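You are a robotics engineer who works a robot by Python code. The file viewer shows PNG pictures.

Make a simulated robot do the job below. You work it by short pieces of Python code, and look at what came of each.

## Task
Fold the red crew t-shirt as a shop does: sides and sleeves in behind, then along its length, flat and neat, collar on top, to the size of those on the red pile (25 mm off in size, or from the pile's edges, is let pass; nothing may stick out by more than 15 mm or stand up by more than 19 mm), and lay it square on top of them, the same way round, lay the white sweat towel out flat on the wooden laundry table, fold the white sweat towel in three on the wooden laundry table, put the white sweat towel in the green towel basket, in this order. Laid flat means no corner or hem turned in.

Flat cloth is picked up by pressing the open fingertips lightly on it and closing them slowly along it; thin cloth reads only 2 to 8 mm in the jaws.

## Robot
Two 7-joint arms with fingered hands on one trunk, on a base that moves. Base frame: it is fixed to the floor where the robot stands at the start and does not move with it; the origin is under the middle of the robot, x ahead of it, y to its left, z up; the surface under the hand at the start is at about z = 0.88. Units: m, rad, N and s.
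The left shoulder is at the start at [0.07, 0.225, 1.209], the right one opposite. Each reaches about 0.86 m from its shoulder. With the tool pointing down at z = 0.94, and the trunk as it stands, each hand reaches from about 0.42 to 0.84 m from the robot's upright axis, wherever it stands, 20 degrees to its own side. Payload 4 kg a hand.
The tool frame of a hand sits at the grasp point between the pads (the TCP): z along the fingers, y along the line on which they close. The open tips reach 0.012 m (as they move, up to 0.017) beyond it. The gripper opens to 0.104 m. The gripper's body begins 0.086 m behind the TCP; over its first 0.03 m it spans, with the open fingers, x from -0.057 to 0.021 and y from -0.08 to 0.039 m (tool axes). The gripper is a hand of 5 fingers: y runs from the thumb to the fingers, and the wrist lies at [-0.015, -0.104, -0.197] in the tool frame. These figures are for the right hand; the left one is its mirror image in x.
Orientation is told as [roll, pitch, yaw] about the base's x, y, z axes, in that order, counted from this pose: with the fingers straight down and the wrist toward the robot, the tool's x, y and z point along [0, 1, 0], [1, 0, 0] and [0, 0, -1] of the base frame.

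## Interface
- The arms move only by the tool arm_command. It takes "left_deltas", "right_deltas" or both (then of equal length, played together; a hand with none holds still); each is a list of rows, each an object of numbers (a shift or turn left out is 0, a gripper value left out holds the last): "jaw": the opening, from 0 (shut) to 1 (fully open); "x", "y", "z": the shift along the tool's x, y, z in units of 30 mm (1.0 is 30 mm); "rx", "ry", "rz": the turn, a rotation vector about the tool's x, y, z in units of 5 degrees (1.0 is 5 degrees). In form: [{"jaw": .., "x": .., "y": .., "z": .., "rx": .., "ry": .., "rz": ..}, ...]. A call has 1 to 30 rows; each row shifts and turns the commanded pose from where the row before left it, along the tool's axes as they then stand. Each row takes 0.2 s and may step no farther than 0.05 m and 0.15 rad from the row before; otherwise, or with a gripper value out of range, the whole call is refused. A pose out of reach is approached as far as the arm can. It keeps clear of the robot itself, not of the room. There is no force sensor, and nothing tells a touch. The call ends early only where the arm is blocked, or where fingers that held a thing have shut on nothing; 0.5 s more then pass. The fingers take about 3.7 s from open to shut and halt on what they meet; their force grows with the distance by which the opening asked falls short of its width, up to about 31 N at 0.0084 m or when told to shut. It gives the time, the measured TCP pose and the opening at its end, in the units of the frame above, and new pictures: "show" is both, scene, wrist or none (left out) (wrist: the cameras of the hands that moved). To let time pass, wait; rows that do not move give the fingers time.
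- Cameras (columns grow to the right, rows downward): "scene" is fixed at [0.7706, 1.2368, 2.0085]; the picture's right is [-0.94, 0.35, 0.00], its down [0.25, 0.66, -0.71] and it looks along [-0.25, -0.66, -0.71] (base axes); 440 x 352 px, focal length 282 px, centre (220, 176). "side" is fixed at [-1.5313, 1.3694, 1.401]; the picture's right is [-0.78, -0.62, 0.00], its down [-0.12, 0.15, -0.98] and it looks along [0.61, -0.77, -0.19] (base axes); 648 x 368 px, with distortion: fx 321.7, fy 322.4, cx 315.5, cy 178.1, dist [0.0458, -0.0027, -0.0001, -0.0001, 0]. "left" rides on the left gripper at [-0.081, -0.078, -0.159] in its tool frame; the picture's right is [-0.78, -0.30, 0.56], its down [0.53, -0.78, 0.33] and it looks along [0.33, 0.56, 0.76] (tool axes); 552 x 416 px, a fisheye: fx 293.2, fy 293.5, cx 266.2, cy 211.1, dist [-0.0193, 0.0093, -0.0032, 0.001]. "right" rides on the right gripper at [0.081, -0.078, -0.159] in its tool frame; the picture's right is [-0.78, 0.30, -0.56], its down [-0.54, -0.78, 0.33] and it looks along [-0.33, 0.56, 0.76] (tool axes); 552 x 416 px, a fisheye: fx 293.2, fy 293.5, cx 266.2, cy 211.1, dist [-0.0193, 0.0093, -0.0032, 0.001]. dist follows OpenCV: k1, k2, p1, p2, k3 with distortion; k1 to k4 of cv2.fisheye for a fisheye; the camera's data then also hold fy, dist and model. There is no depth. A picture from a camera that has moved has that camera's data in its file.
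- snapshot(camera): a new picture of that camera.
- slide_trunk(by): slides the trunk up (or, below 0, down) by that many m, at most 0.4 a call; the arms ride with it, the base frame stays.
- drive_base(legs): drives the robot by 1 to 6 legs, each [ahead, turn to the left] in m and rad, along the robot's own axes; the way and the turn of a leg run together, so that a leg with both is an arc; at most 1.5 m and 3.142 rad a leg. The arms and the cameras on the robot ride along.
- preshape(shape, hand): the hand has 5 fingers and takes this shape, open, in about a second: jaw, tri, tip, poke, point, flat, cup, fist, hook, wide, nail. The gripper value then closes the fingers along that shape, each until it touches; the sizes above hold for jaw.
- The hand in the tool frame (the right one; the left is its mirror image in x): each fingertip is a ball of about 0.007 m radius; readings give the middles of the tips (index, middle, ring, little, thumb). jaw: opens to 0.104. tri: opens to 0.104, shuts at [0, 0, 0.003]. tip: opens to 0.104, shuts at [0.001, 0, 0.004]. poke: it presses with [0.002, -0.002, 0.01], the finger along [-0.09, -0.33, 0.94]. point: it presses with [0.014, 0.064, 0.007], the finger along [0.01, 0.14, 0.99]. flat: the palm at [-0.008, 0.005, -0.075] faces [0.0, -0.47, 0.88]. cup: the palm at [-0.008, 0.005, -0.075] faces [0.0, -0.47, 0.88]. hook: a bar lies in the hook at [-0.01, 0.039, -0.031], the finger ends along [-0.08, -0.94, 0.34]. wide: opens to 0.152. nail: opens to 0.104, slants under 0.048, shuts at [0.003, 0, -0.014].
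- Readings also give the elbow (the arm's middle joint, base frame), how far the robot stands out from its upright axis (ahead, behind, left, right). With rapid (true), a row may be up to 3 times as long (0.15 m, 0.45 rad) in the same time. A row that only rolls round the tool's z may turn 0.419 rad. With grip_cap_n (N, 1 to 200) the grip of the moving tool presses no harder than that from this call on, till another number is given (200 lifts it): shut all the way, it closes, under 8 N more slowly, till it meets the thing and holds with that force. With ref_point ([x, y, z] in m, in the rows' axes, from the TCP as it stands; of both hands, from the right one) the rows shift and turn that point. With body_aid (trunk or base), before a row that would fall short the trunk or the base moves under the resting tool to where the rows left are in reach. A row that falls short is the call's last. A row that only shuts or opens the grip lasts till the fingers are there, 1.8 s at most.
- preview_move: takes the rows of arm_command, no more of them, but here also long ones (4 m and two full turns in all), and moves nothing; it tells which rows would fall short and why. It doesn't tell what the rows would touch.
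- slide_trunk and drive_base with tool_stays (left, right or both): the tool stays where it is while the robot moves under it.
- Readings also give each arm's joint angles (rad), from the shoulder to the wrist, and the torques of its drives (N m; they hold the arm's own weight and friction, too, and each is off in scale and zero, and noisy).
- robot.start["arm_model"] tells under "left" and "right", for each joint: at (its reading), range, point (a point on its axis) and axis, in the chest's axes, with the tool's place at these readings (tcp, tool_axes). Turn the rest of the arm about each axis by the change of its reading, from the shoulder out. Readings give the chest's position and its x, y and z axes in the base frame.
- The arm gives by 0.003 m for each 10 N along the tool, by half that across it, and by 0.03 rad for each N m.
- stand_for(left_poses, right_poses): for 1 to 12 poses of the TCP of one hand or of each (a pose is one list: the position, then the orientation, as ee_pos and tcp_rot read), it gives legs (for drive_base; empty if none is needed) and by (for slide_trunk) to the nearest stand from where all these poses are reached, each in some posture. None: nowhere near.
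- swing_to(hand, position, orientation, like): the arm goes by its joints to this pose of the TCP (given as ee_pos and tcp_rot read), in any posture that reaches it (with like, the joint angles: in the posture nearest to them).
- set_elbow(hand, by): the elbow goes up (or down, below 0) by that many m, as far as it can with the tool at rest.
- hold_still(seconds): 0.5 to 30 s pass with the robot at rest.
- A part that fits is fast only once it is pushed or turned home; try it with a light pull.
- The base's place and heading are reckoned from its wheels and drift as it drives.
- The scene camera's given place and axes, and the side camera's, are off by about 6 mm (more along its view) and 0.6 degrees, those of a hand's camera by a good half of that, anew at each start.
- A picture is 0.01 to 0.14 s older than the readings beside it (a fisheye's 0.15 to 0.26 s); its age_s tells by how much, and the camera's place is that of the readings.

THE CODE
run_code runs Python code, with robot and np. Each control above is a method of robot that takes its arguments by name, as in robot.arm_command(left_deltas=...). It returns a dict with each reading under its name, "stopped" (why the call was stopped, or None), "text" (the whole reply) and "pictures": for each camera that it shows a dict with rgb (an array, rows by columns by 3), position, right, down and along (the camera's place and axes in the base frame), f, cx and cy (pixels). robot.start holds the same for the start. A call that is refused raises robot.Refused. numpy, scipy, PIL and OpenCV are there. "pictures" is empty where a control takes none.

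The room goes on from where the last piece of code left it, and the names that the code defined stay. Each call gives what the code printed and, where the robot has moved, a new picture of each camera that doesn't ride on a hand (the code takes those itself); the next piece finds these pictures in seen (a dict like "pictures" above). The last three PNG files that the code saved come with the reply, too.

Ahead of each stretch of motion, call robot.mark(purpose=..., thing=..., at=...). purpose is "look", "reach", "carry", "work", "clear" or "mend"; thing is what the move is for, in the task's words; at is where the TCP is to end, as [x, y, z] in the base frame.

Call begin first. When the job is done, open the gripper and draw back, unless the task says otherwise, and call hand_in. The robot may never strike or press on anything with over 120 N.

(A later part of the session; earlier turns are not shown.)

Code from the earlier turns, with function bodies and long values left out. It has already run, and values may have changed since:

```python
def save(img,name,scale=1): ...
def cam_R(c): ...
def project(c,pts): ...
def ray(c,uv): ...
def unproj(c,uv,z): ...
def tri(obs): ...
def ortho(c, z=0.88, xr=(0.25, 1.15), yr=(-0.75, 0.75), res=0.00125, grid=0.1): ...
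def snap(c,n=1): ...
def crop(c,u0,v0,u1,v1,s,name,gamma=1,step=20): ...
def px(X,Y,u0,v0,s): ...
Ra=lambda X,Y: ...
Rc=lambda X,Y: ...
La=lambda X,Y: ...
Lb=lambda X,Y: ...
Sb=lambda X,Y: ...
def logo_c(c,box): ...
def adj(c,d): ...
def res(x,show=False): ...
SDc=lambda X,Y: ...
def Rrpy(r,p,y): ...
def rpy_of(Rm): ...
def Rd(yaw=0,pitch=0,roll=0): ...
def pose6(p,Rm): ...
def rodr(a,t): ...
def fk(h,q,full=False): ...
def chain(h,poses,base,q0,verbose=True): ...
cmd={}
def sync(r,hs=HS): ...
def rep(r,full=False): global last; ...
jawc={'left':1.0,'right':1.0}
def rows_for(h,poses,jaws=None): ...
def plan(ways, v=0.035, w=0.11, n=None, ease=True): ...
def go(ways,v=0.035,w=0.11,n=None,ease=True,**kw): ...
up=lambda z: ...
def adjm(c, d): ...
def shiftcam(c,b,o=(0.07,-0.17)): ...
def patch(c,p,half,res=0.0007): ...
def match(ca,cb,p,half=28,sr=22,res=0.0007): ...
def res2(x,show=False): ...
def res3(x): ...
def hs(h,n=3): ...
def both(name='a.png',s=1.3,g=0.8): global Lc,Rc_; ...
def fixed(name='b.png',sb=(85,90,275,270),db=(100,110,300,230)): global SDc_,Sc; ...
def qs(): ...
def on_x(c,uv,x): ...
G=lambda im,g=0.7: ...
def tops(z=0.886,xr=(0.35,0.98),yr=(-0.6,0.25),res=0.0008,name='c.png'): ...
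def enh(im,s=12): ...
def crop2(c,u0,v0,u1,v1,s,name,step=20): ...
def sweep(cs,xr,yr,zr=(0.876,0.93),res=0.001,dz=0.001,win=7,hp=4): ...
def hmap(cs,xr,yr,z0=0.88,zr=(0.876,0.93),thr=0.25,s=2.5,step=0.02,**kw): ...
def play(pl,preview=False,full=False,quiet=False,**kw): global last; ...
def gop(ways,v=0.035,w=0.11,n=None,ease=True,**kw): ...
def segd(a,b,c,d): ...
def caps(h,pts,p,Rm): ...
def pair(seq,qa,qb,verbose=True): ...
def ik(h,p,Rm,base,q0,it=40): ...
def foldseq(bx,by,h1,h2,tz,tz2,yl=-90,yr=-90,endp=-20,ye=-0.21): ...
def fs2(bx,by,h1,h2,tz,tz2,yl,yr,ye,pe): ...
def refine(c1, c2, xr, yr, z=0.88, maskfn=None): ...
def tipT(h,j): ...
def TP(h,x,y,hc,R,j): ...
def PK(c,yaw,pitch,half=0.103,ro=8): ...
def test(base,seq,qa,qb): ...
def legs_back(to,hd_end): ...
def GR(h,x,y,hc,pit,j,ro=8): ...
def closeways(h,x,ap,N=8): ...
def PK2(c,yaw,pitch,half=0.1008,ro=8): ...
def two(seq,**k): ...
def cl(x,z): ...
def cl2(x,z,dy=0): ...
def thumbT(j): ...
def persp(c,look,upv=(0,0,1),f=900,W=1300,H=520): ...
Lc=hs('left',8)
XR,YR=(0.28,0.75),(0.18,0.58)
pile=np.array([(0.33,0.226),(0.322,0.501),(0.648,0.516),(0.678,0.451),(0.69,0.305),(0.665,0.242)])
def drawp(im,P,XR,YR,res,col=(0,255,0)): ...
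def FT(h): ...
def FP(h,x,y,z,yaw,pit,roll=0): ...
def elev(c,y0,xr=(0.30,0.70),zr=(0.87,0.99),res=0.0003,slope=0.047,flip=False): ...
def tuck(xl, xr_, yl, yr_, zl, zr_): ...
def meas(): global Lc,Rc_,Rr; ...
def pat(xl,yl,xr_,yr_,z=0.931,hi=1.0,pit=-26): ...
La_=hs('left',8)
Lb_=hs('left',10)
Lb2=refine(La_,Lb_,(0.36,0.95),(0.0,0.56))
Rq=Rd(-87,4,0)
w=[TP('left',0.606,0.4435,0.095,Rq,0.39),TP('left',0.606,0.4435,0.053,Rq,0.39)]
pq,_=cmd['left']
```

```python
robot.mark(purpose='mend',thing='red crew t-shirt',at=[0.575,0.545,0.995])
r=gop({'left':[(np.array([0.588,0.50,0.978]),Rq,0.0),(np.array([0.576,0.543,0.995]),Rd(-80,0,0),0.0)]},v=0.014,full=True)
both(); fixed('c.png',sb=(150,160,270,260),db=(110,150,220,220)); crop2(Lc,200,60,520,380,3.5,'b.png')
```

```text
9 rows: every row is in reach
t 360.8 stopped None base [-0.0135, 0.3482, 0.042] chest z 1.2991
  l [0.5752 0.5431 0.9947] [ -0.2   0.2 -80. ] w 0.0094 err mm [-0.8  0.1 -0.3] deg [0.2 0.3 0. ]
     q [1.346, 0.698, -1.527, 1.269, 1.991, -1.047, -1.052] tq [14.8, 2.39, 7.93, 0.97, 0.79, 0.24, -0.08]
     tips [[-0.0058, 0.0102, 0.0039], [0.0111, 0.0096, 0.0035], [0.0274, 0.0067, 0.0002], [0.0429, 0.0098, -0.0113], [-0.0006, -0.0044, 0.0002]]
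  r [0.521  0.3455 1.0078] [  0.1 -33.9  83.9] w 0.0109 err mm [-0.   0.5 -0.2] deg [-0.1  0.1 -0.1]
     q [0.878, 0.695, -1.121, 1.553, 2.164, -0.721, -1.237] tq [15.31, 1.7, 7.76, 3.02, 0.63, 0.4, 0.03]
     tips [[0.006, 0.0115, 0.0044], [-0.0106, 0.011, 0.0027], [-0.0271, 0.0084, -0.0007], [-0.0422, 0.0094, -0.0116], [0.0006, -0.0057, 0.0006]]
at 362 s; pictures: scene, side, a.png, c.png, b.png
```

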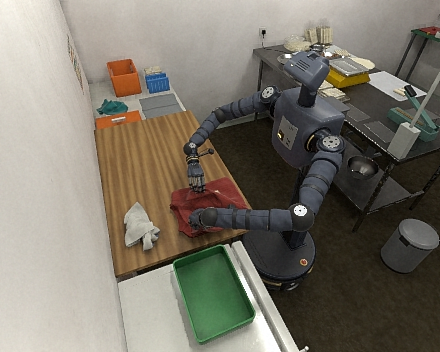

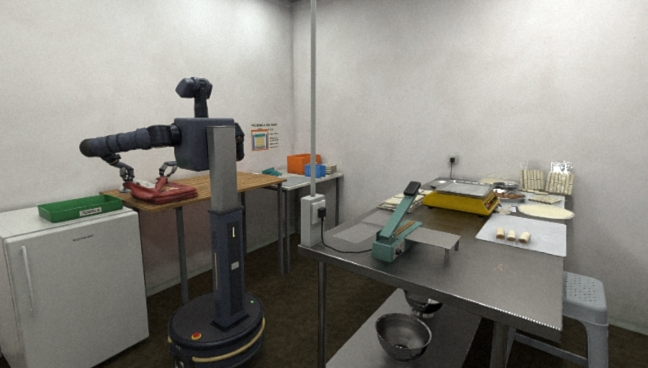

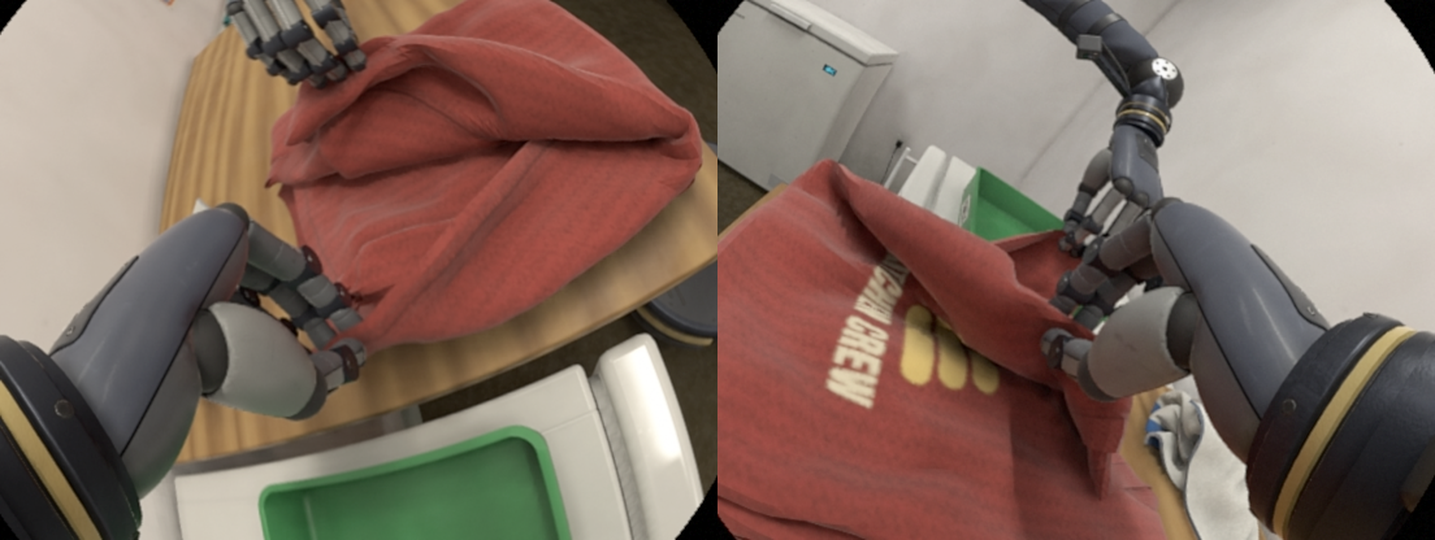

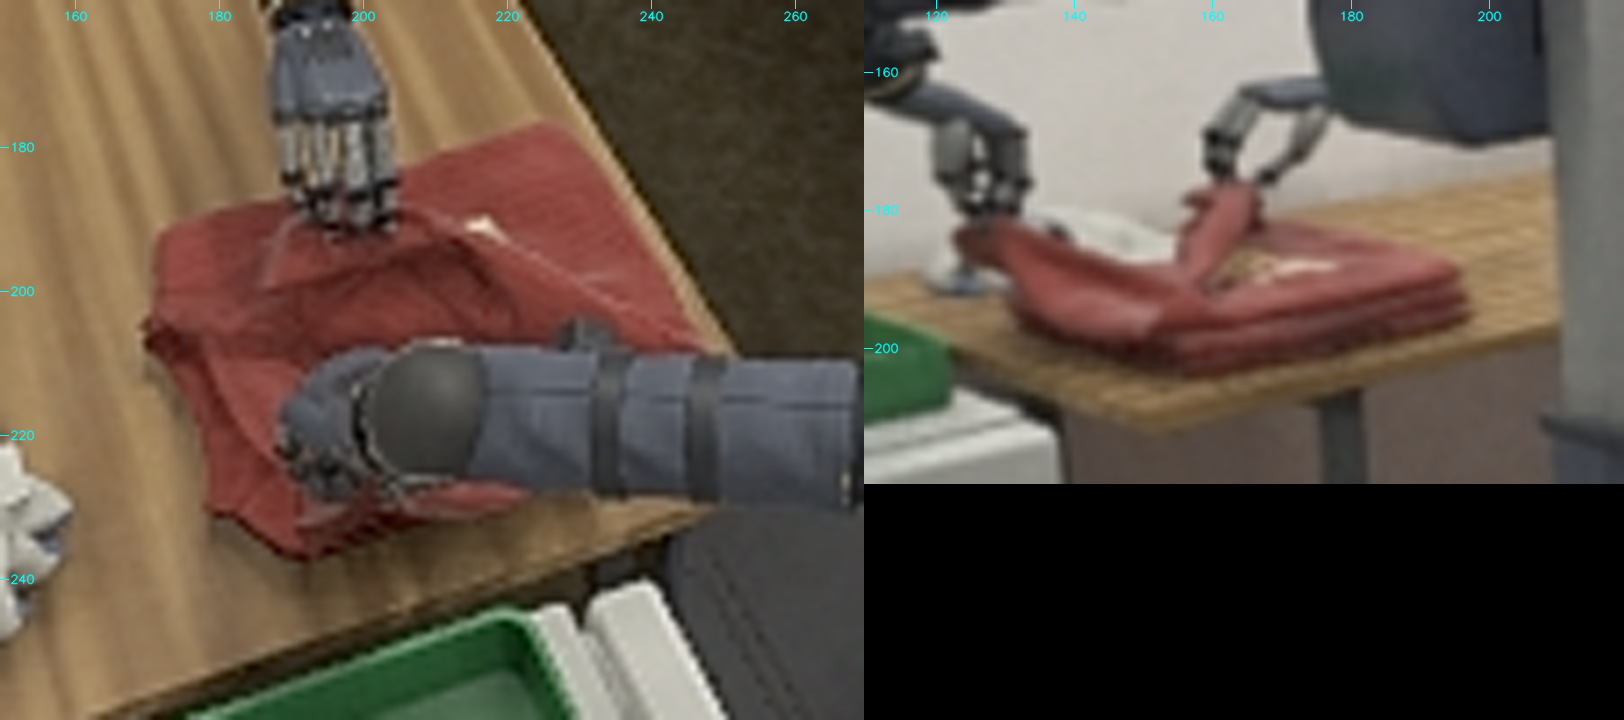

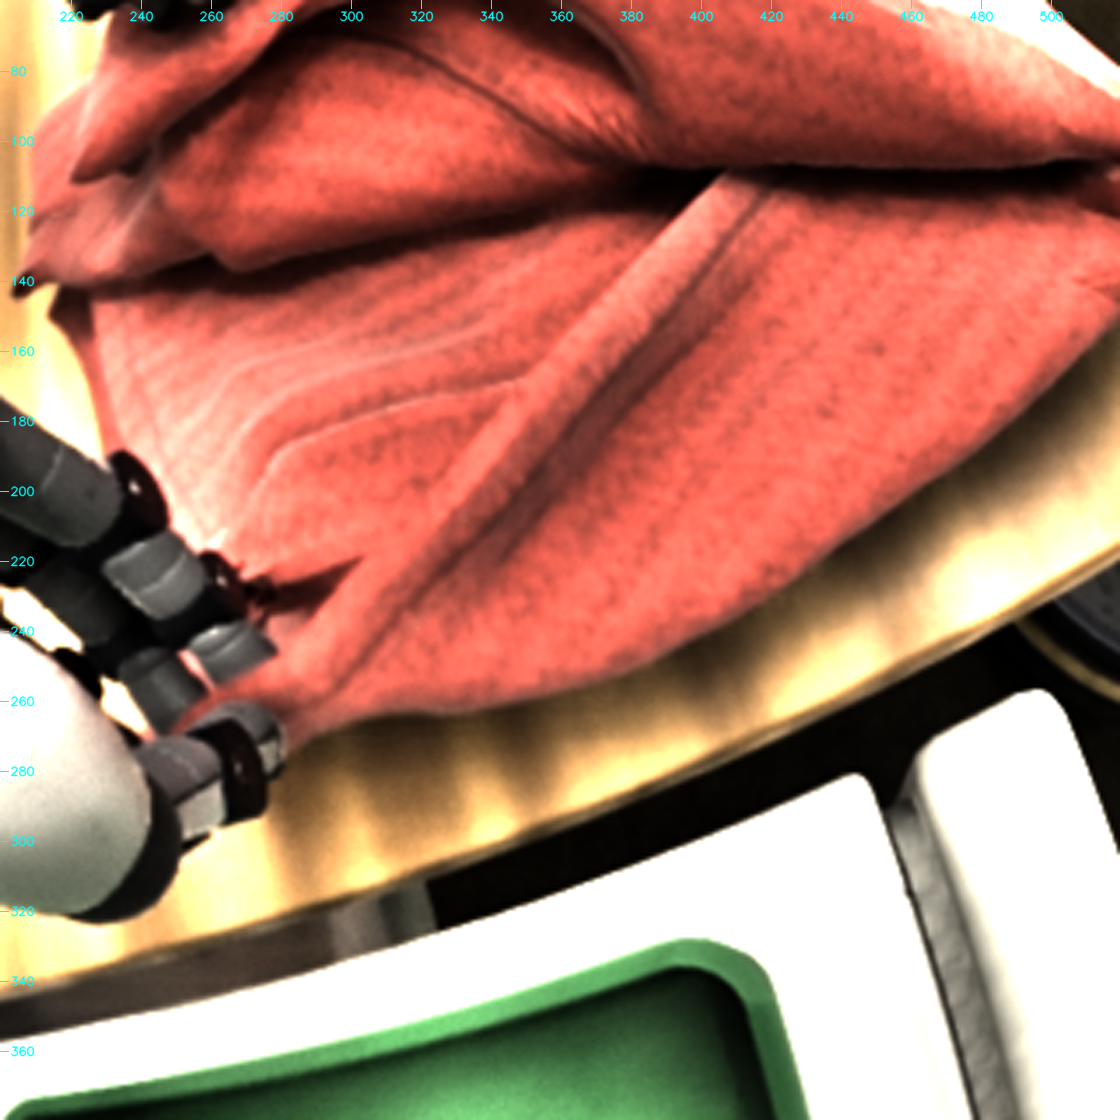

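```python
robot.mark(purpose='mend',thing='red crew t-shirt',at=[0.607,0.432,0.942])
r=gop({'left':[(np.array([0.588,0.505,0.992]),Rd(-83,0,0),0.0),(np.array([0.600,0.465,0.968]),Rd(-87,2,0),0.0),(np.array([0.607,0.434,0.944]),Rd(-87,5,0),0.0)]},v=0.014,full=True)
both(); Lc=hs('left',6); crop2(Lc,200,130,552,416,3.5,'b.png')
save(drawp(ortho(Lc,0.925,XR,YR,0.0006,0.05),pile,XR,YR,0.0006),'c.png')
```

```text
12 rows: every row is in reach
t 364.6 stopped None base [-0.0135, 0.3482, 0.042] chest z 1.3001
  l [0.6061 0.4344 0.9428] [  0.    5.1 -86.9] w 0.0094 err mm [-0.9  0.4 -1.2] deg [0.1 0.  0.1]
     q [1.307, 0.311, -1.569, 0.927, 1.92, -1.061, -1.11] tq [16.29, 0.4, 6.76, 1.1, 0.68, 0.38, -0.14]
     tips [[-0.0058, 0.0102, 0.0039], [0.0111, 0.0096, 0.0035], [0.0274, 0.0067, 0.0002], [0.0429, 0.0098, -0.0113], [-0.0006, -0.0044, 0.0002]]
  r [0.5211 0.3453 1.0079] [  0.1 -33.9  83.9] w 0.0109 err mm [ 0.1  0.3 -0.1] deg [-0.1  0.1 -0.1]
     q [0.876, 0.695, -1.121, 1.552, 2.164, -0.721, -1.239] tq [14.77, 1.97, 7.8, 3.24, 0.6, 0.38, -0.02]
     tips [[0.006, 0.0115, 0.0044], [-0.0106, 0.011, 0.0027], [-0.0271, 0.0084, -0.0007], [-0.0422, 0.0094, -0.0116], [0.0006, -0.0057, 0.0006]]
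at 366 s; pictures: scene, side, a.png, b.png, c.png
```

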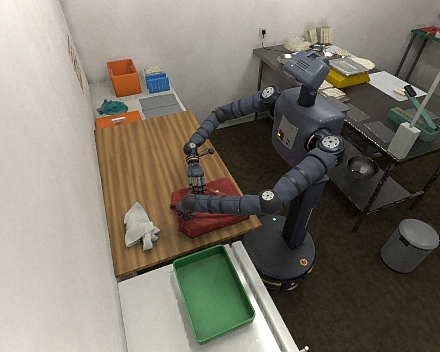

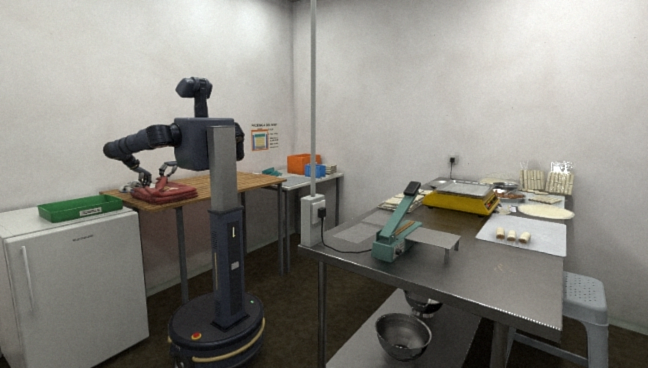

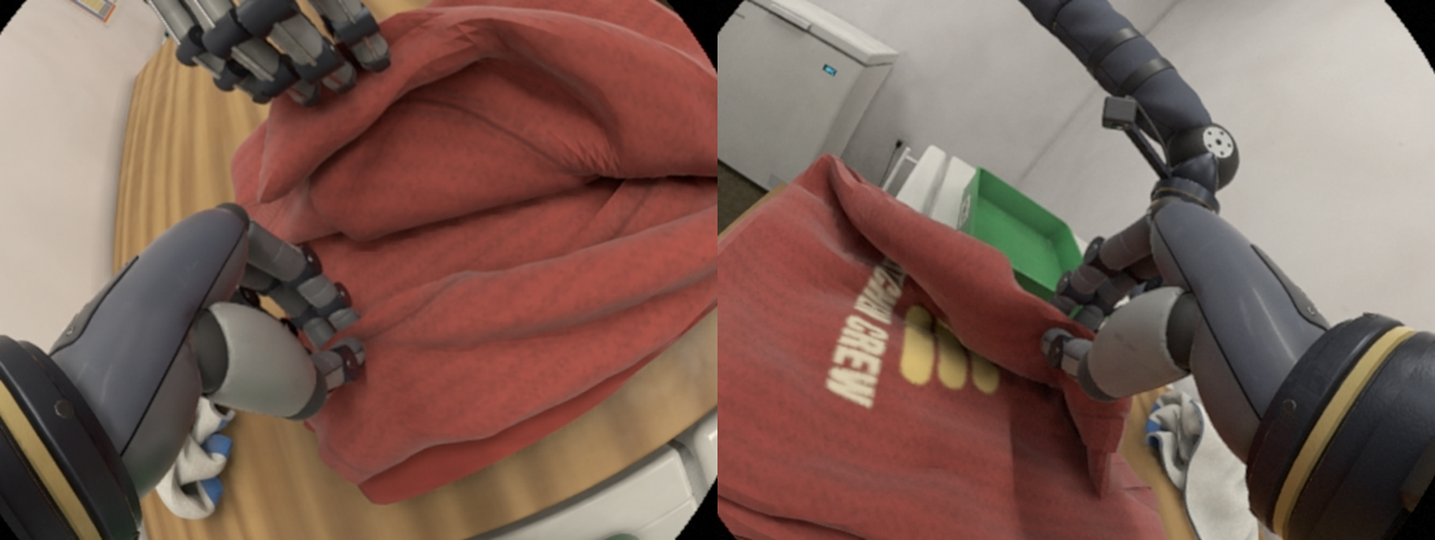

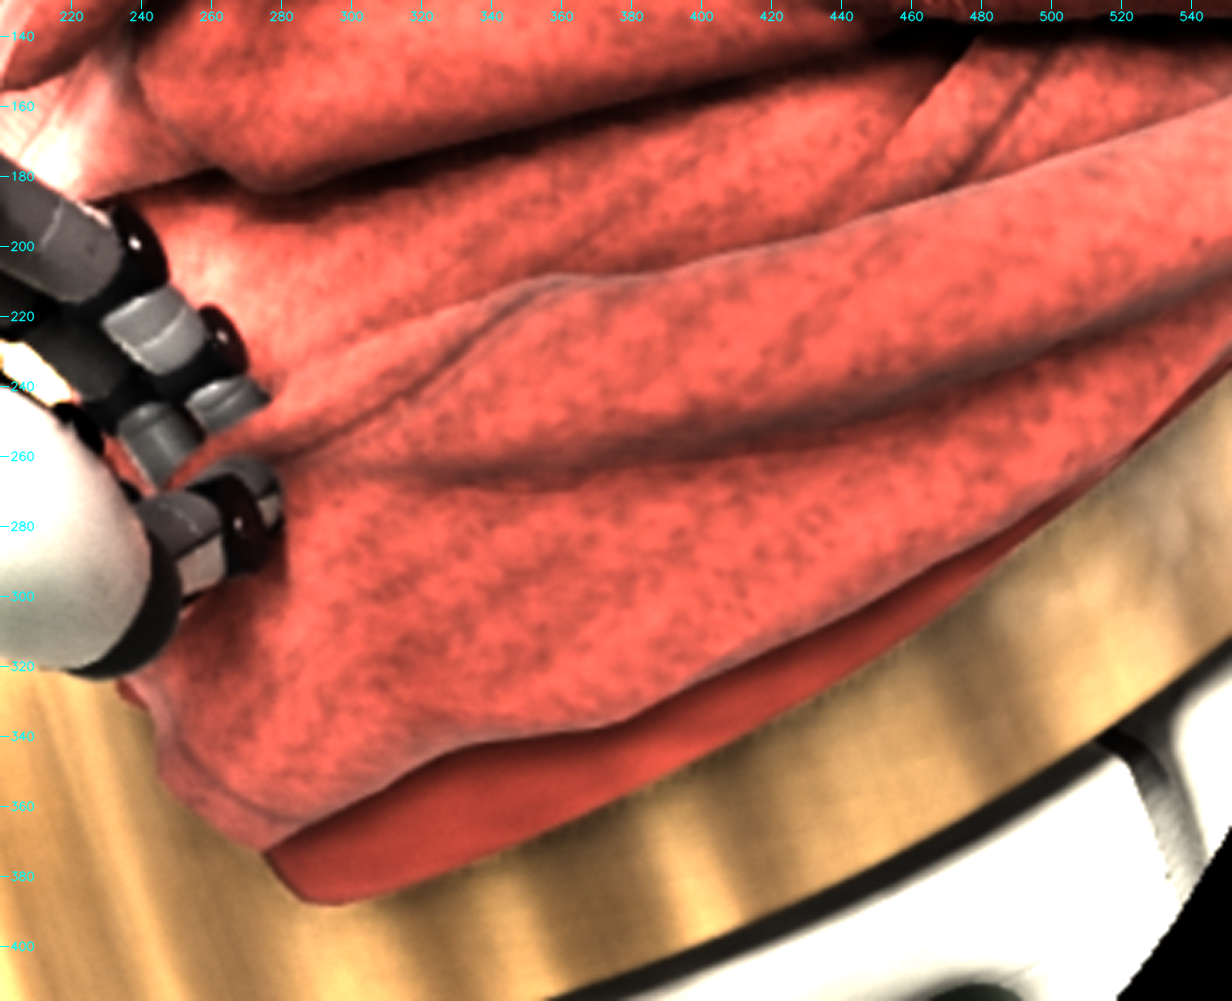

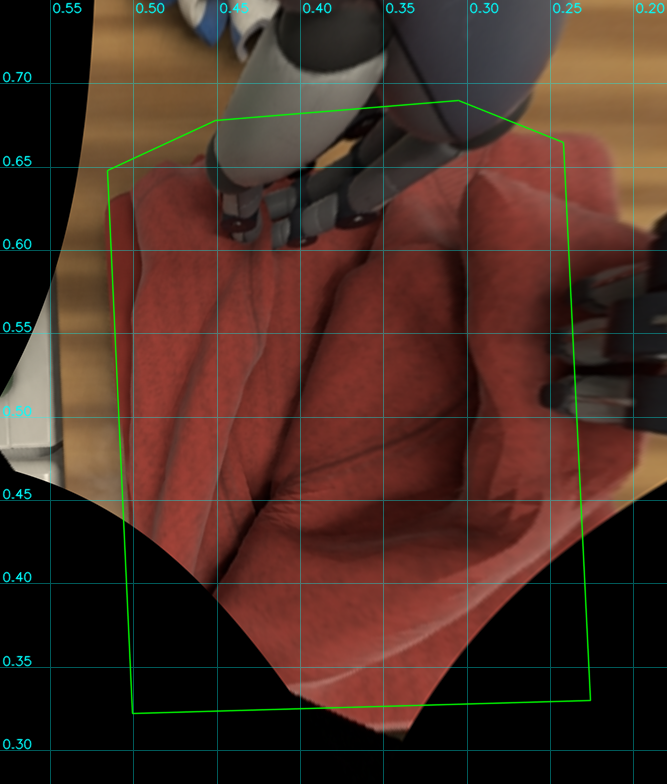

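```python
r=gop({'left':[(np.array([0.612,0.454,0.966]),Rd(-87,5,0),0.0),(np.array([0.618,0.452,0.941]),Rd(-87,8,0),0.0)]},v=0.011,full=True)
both(); Lc=hs('left',6); crop2(Lc,200,130,552,416,3.5,'b.png')
save(drawp(ortho(Lc,0.925,XR,YR,0.0006,0.05),pile,XR,YR,0.0006),'c.png')
```

```text
8 rows: every row is in reach
t 367.5 stopped None base [-0.0135, 0.3482, 0.042] chest z 1.2999
  l [0.6178 0.4514 0.9408] [  0.1   8.1 -87. ] w 0.0094 err mm [-0.2 -0.6 -0.2] deg [ 0.1 -0.1  0. ]
     q [1.328, 0.281, -1.595, 0.84, 1.925, -1.098, -1.15] tq [16.63, 0.46, 6.04, 0.73, 0.48, 0.39, -0.08]
     tips [[-0.0058, 0.0102, 0.0039], [0.0111, 0.0096, 0.0035], [0.0274, 0.0067, 0.0002], [0.0429, 0.0098, -0.0113], [-0.0006, -0.0044, 0.0002]]
  r [0.5211 0.3452 1.0079] [  0.1 -33.9  83.9] w 0.0109 err mm [ 0.1  0.2 -0.1] deg [-0.1  0.1 -0.1]
     q [0.876, 0.695, -1.121, 1.552, 2.164, -0.721, -1.239] tq [14.93, 1.65, 7.91, 2.97, 0.62, 0.34, 0.03]
     tips [[0.006, 0.0115, 0.0044], [-0.0106, 0.011, 0.0027], [-0.0271, 0.0084, -0.0007], [-0.0422, 0.0094, -0.0116], [0.0006, -0.0057, 0.0006]]
at 368 s; pictures: scene, side, a.png, b.png, c.png
```

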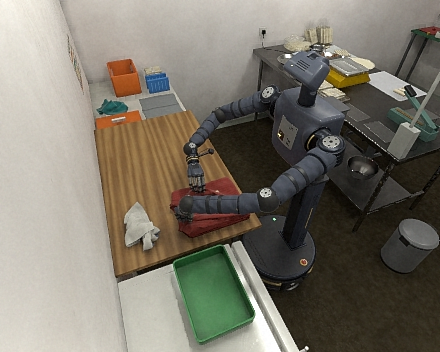

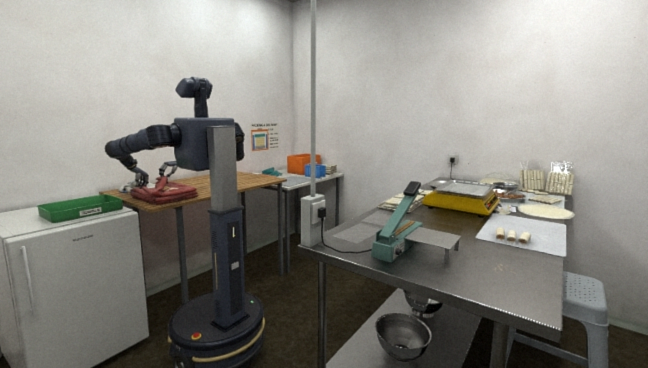

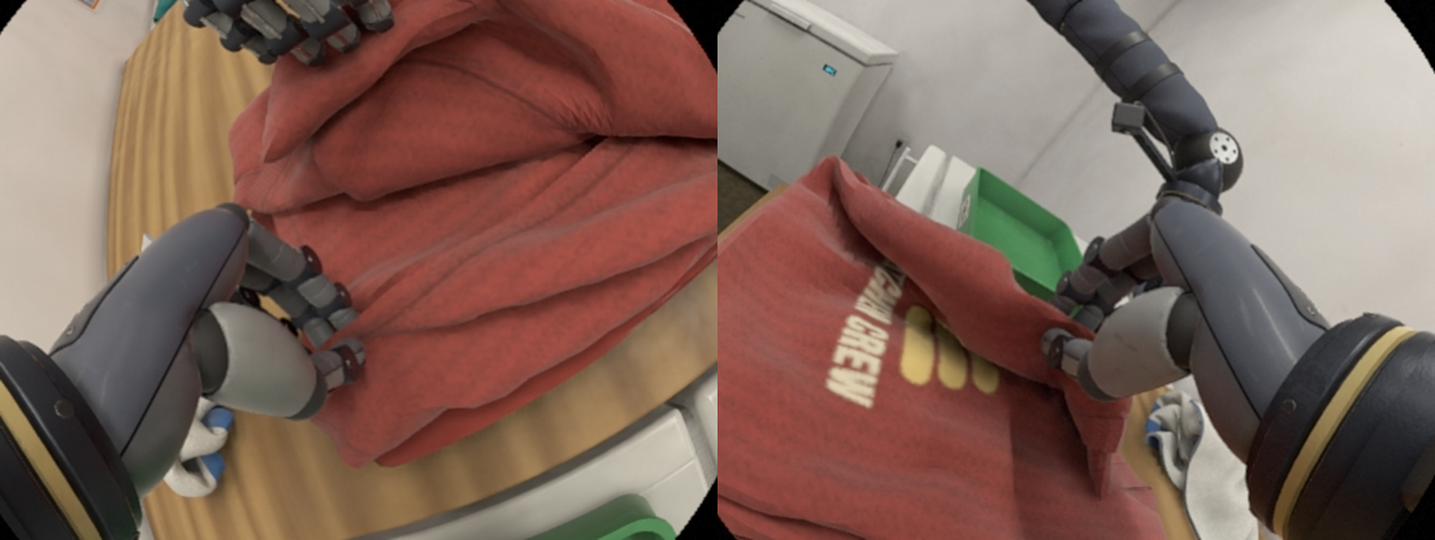

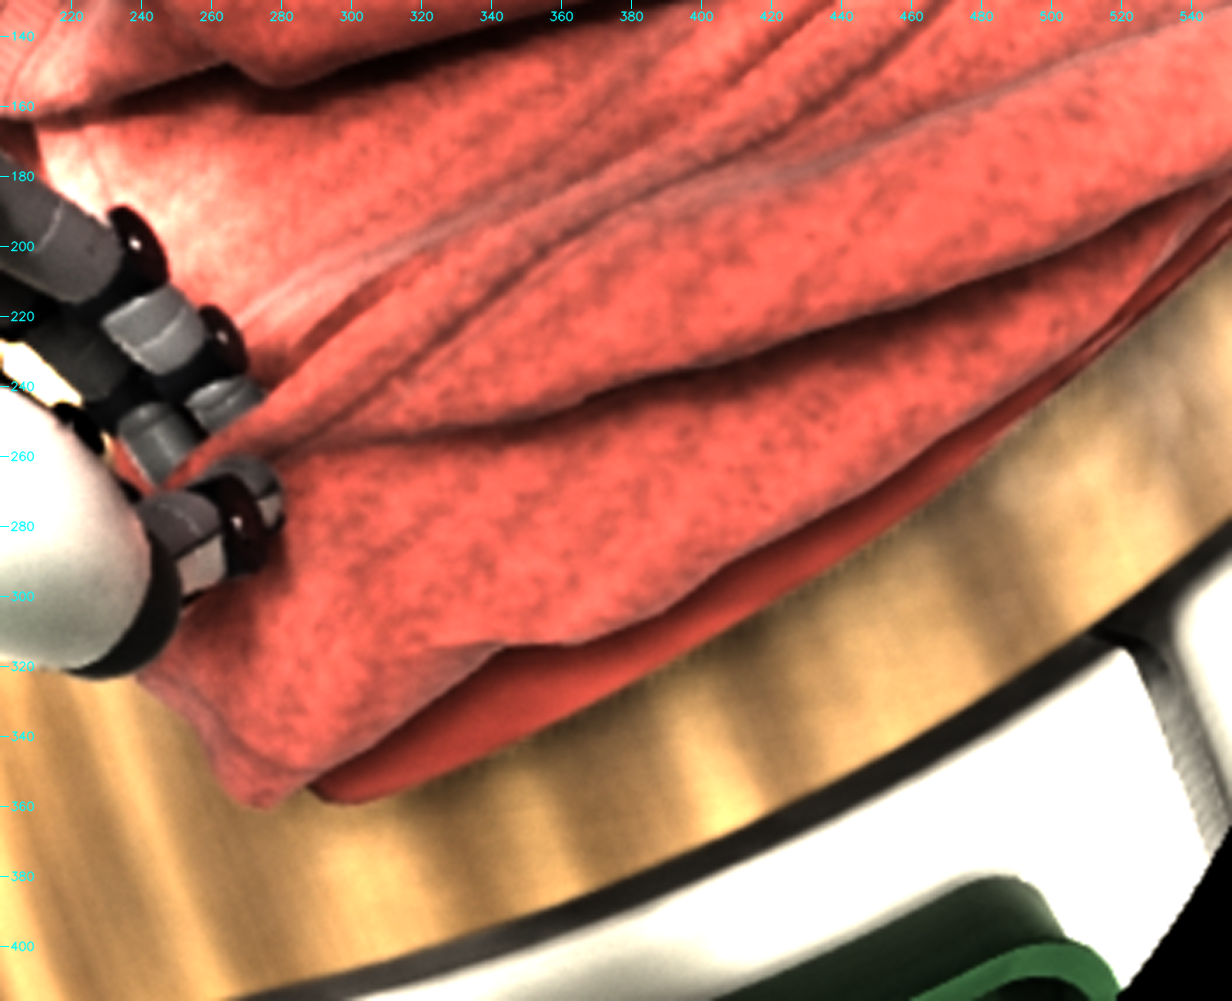

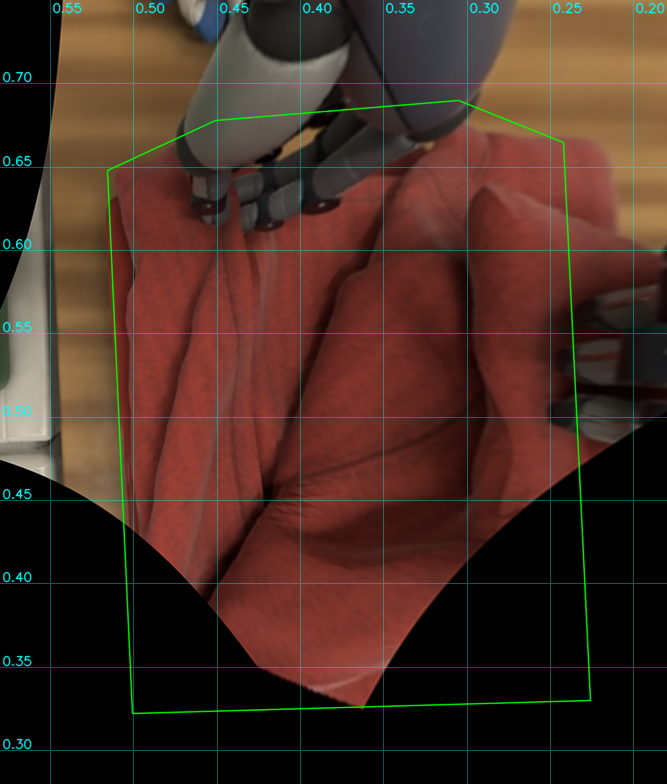

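```python
Rq2=Rd(-87,8,0)
p=np.array([0.615,0.451,0.938]); th=p+Rq2@thumbT(0.04)
robot.mark(purpose='clear',thing='red crew t-shirt',at=[0.62,0.56,1.03])
w=[(p,Rq2,0.0)]+[(th-Rq2@thumbT(j)+up(0.006*j/0.3),Rq2,j) for j in (0.1,0.2,0.3)]
r=go({'left':w},n=6,ease=False)
pp,_=cmd['left']
r=gop({'left':[(pp+np.array([0,0,0.035]),Rq2,0.33),(np.array([0.62,0.50,1.02]),Rd(-80,5,0),0.35),(np.array([0.615,0.585,1.04]),Rd(-75,3,0),0.35)]},v=0.025)
both(); Lc=hs('left',6); crop2(Lc,250,0,552,260,3.5,'b.png')
```

```text
t 369.2 stopped None base [-0.0135, 0.3482, 0.042] chest z 1.2999
  l [0.6154 0.4373 0.9414] [  0.1   8.  -86.9] w 0.0289 err mm [-0.3 -0.3 -0.7] deg [ 0.  -0.1  0.1]
  r [0.5211 0.3453 1.0078] [  0.1 -33.9  83.9] w 0.0109 err mm [ 0.1  0.3 -0.2] deg [-0.1  0.1 -0.1]
10 rows: every row is in reach
t 371.7 stopped None base [-0.0135, 0.3482, 0.042] chest z 1.301
  l [0.6145 0.5846 1.0397] [  0.    3.2 -75.1] w 0.0347 err mm [-0.5 -0.4 -0.3] deg [ 0.2  0.1 -0.1]
  r [0.521  0.3455 1.0078] [  0.1 -33.9  83.9] w 0.0109 err mm [-0.   0.5 -0.2] deg [-0.1  0.1 -0.1]
at 372 s; pictures: scene, side, a.png, b.png
```

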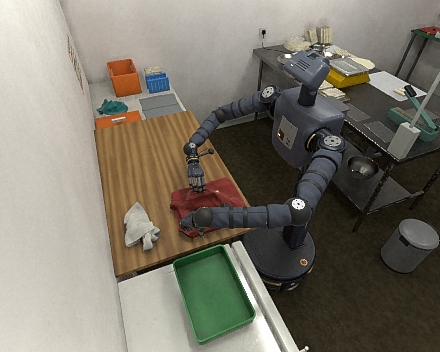

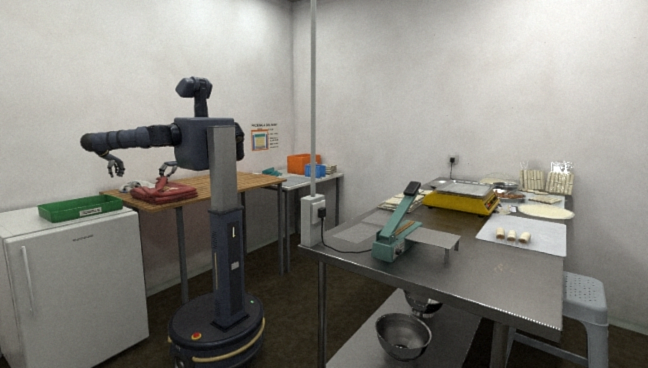

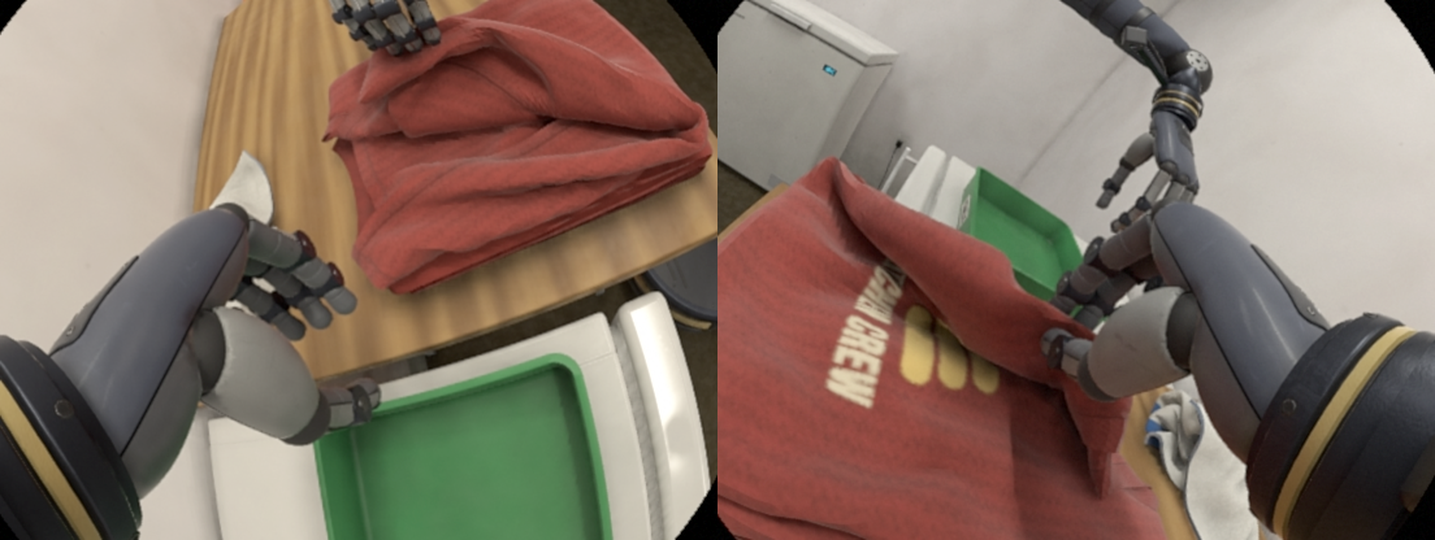

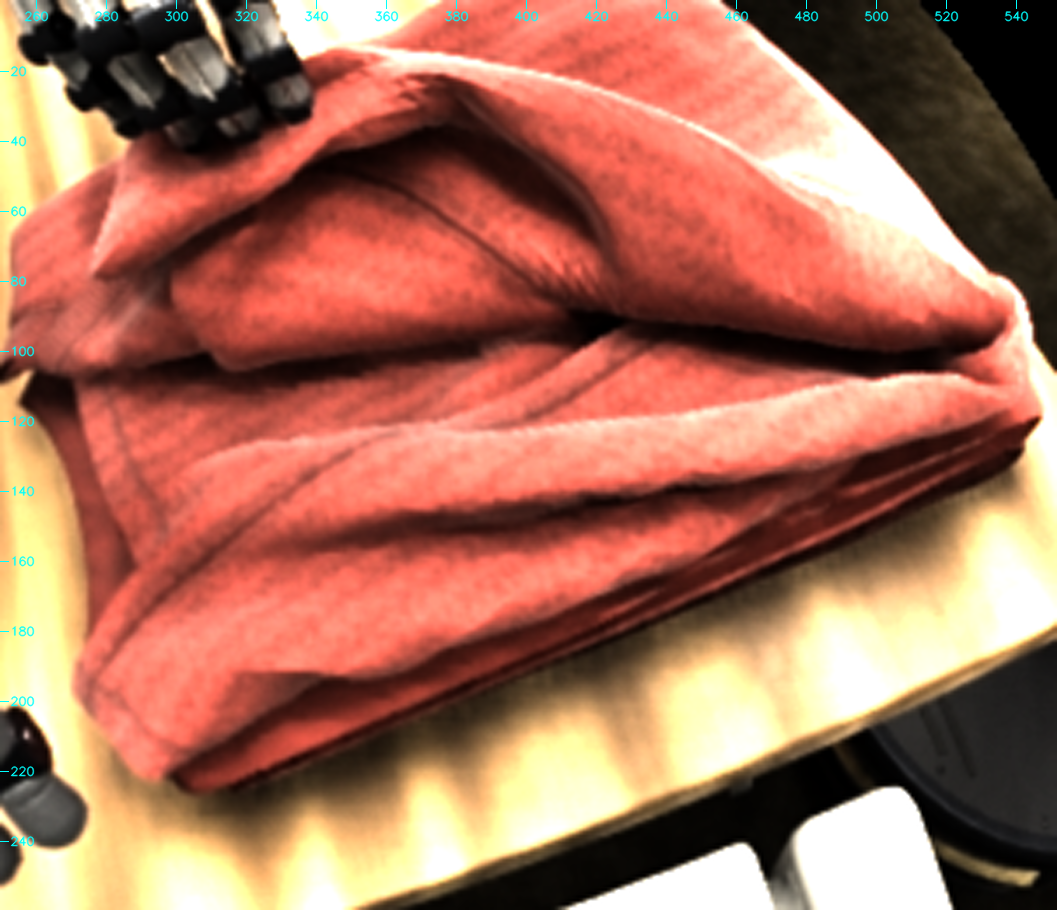

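```python
La_=hs('left',8)
r=robot.preshape(shape='flat',hand='left'); sync(r); jawc['left']=1.0; jawc['right']=0.0
robot.mark(purpose='mend',thing='red crew t-shirt',at=[0.60,0.61,1.0])
r=gop({'left':[FP('left',0.625,0.515,1.02,-80,0)]},v=0.025)
Lb_=hs('left',10)
Lb2=refine(La_,Lb_,(0.36,0.95),(0.0,0.56))
save(hmap([La_,Lb2],(0.36,0.70),(0.36,0.55),z0=0.914,zr=(0.905,0.985)),'a.png')
print(La_['position'],Lb_['position'])
```

```text
5 rows: every row is in reach
t 374.0 stopped None base [-0.0135, 0.3482, 0.042] chest z 1.301
  l [0.5955 0.6181 1.0012] [  0.1   0.1 -79.7] w 0.0 err mm [-0.2  0.   0.2] deg [ 0.1 -0.1  0.3]
  r [0.5211 0.3454 1.0078] [  0.1 -33.9  83.9] w 0.0109 err mm [0.  0.1 0. ] deg [0. 0. 0.]
refine 19886 [ 0.5 -2.3  0.3 -0.7  0.2  3.8]
[0.51670757 0.6289659  1.19705807] [0.4996926  0.67849441 1.15466059]
at 374 s; pictures: scene, side, a.png
```

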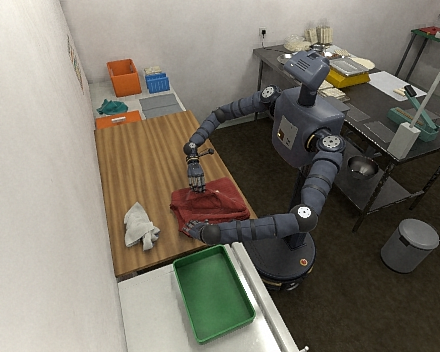

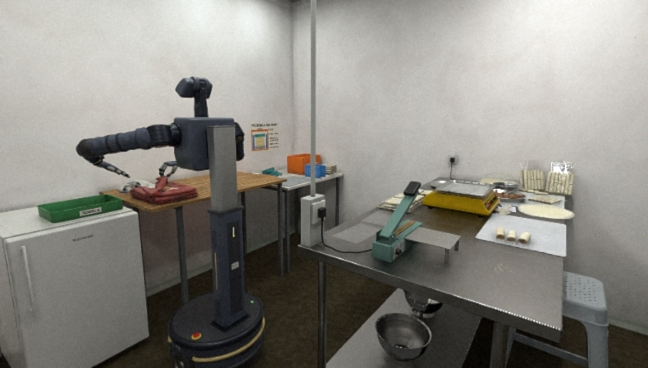

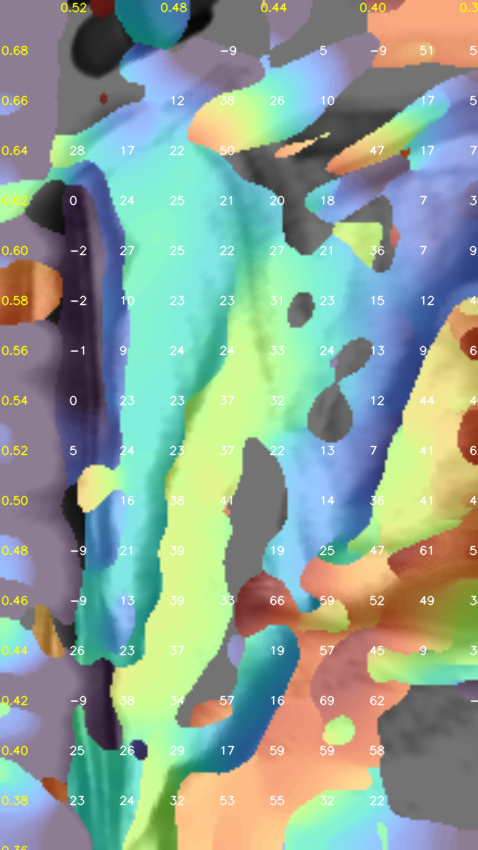

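```python
for uv in [(405,120),(420,108),(435,98),(385,117),(402,105),(418,94),(440,115),(460,110),(445,96),(470,99)]:
    print(uv,np.round(unproj(La_,uv,0.928)[0],3))
save(drawp(ortho(La_,0.928,(0.33,0.70),(0.33,0.55),0.0004,0.02),pile,(0.33,0.70),(0.33,0.55),0.0004),'a.png')
```

```text
(405, 120) [0.489 0.446 0.928]
(420, 108) [0.468 0.438 0.928]
(435, 98) [0.446 0.433 0.928]
(385, 117) [0.508 0.432 0.928]
(402, 105) [0.485 0.426 0.928]
(418, 94) [0.461 0.419 0.928]
(440, 115) [0.451 0.456 0.928]
(460, 110) [0.427 0.458 0.928]
(445, 96) [0.434 0.435 0.928]
(470, 99) [0.41  0.45  0.928]
at 374 s; pictures: a.png
```

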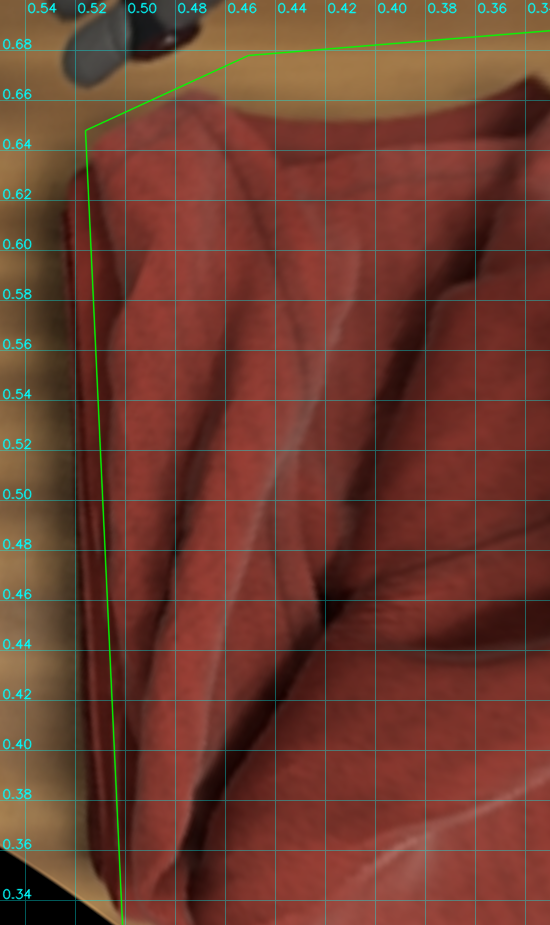

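```python
w=[FP('left',0.52,0.465,1.0,-85,12),FP('left',0.487,0.444,0.965,-87,16),FP('left',0.487,0.444,0.9275,-87,16)]
robot.mark(purpose='mend',thing='red crew t-shirt',at=[float(v) for v in w[-1][0]])
r=gop({'left':w},v=0.022,full=True)
both('b.png')
r=gop({'left':[FP('left',0.488,0.417,0.9275,-87,16)]},v=0.009)
both(); fixed('c.png',sb=(150,160,270,260),db=(110,150,220,220))
```

```text
11 rows: every row is in reach
t 376.7 stopped None base [-0.0135, 0.3482, 0.042] chest z 1.2991
  l [0.4697 0.5507 0.9392] [  0.   15.9 -86.8] w 0.0 err mm [-0.7 -0.3  0.6] deg [-0.1 -0.   0.2]
     q [1.375, 0.803, -1.738, 1.682, 1.655, -0.998, -0.752] tq [12.13, 0.91, 7.31, 0.61, 0.45, 0.37, -0.12]
     tips [[-0.0111, 0.0927, -0.021], [0.0111, 0.1072, -0.0203], [0.0326, 0.0984, -0.0233], [0.0547, 0.077, -0.0359], [-0.0405, 0.0563, -0.0476]]
  r [0.5209 0.3456 1.008 ] [  0.  -33.9  83.9] w 0.0109 err mm [-0.2  0.3  0.2] deg [-0.  -0.1 -0.1]
     q [0.878, 0.695, -1.121, 1.553, 2.164, -0.721, -1.237] tq [15.05, 2.0, 8.04, 3.02, 0.62, 0.34, 0.07]
     tips [[0.006, 0.0115, 0.0044], [-0.0106, 0.011, 0.0027], [-0.0271, 0.0084, -0.0007], [-0.0422, 0.0094, -0.0116], [0.0006, -0.0057, 0.0006]]
6 rows: every row is in reach
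t 378.2 stopped None base [-0.0135, 0.3482, 0.041] chest z 1.2991
  l [0.4714 0.5238 0.9385] [  0.   15.8 -86.8] w 0.0 err mm [ 0.  -0.2 -0.1] deg [-0.2 -0.   0.2]
  r [0.5211 0.3453 1.0078] [  0.1 -33.9  83.9] w 0.0109 err mm [0. 0. 0.] deg [0. 0. 0.]
at 378 s; pictures: scene, side, b.png, a.png, c.png
```

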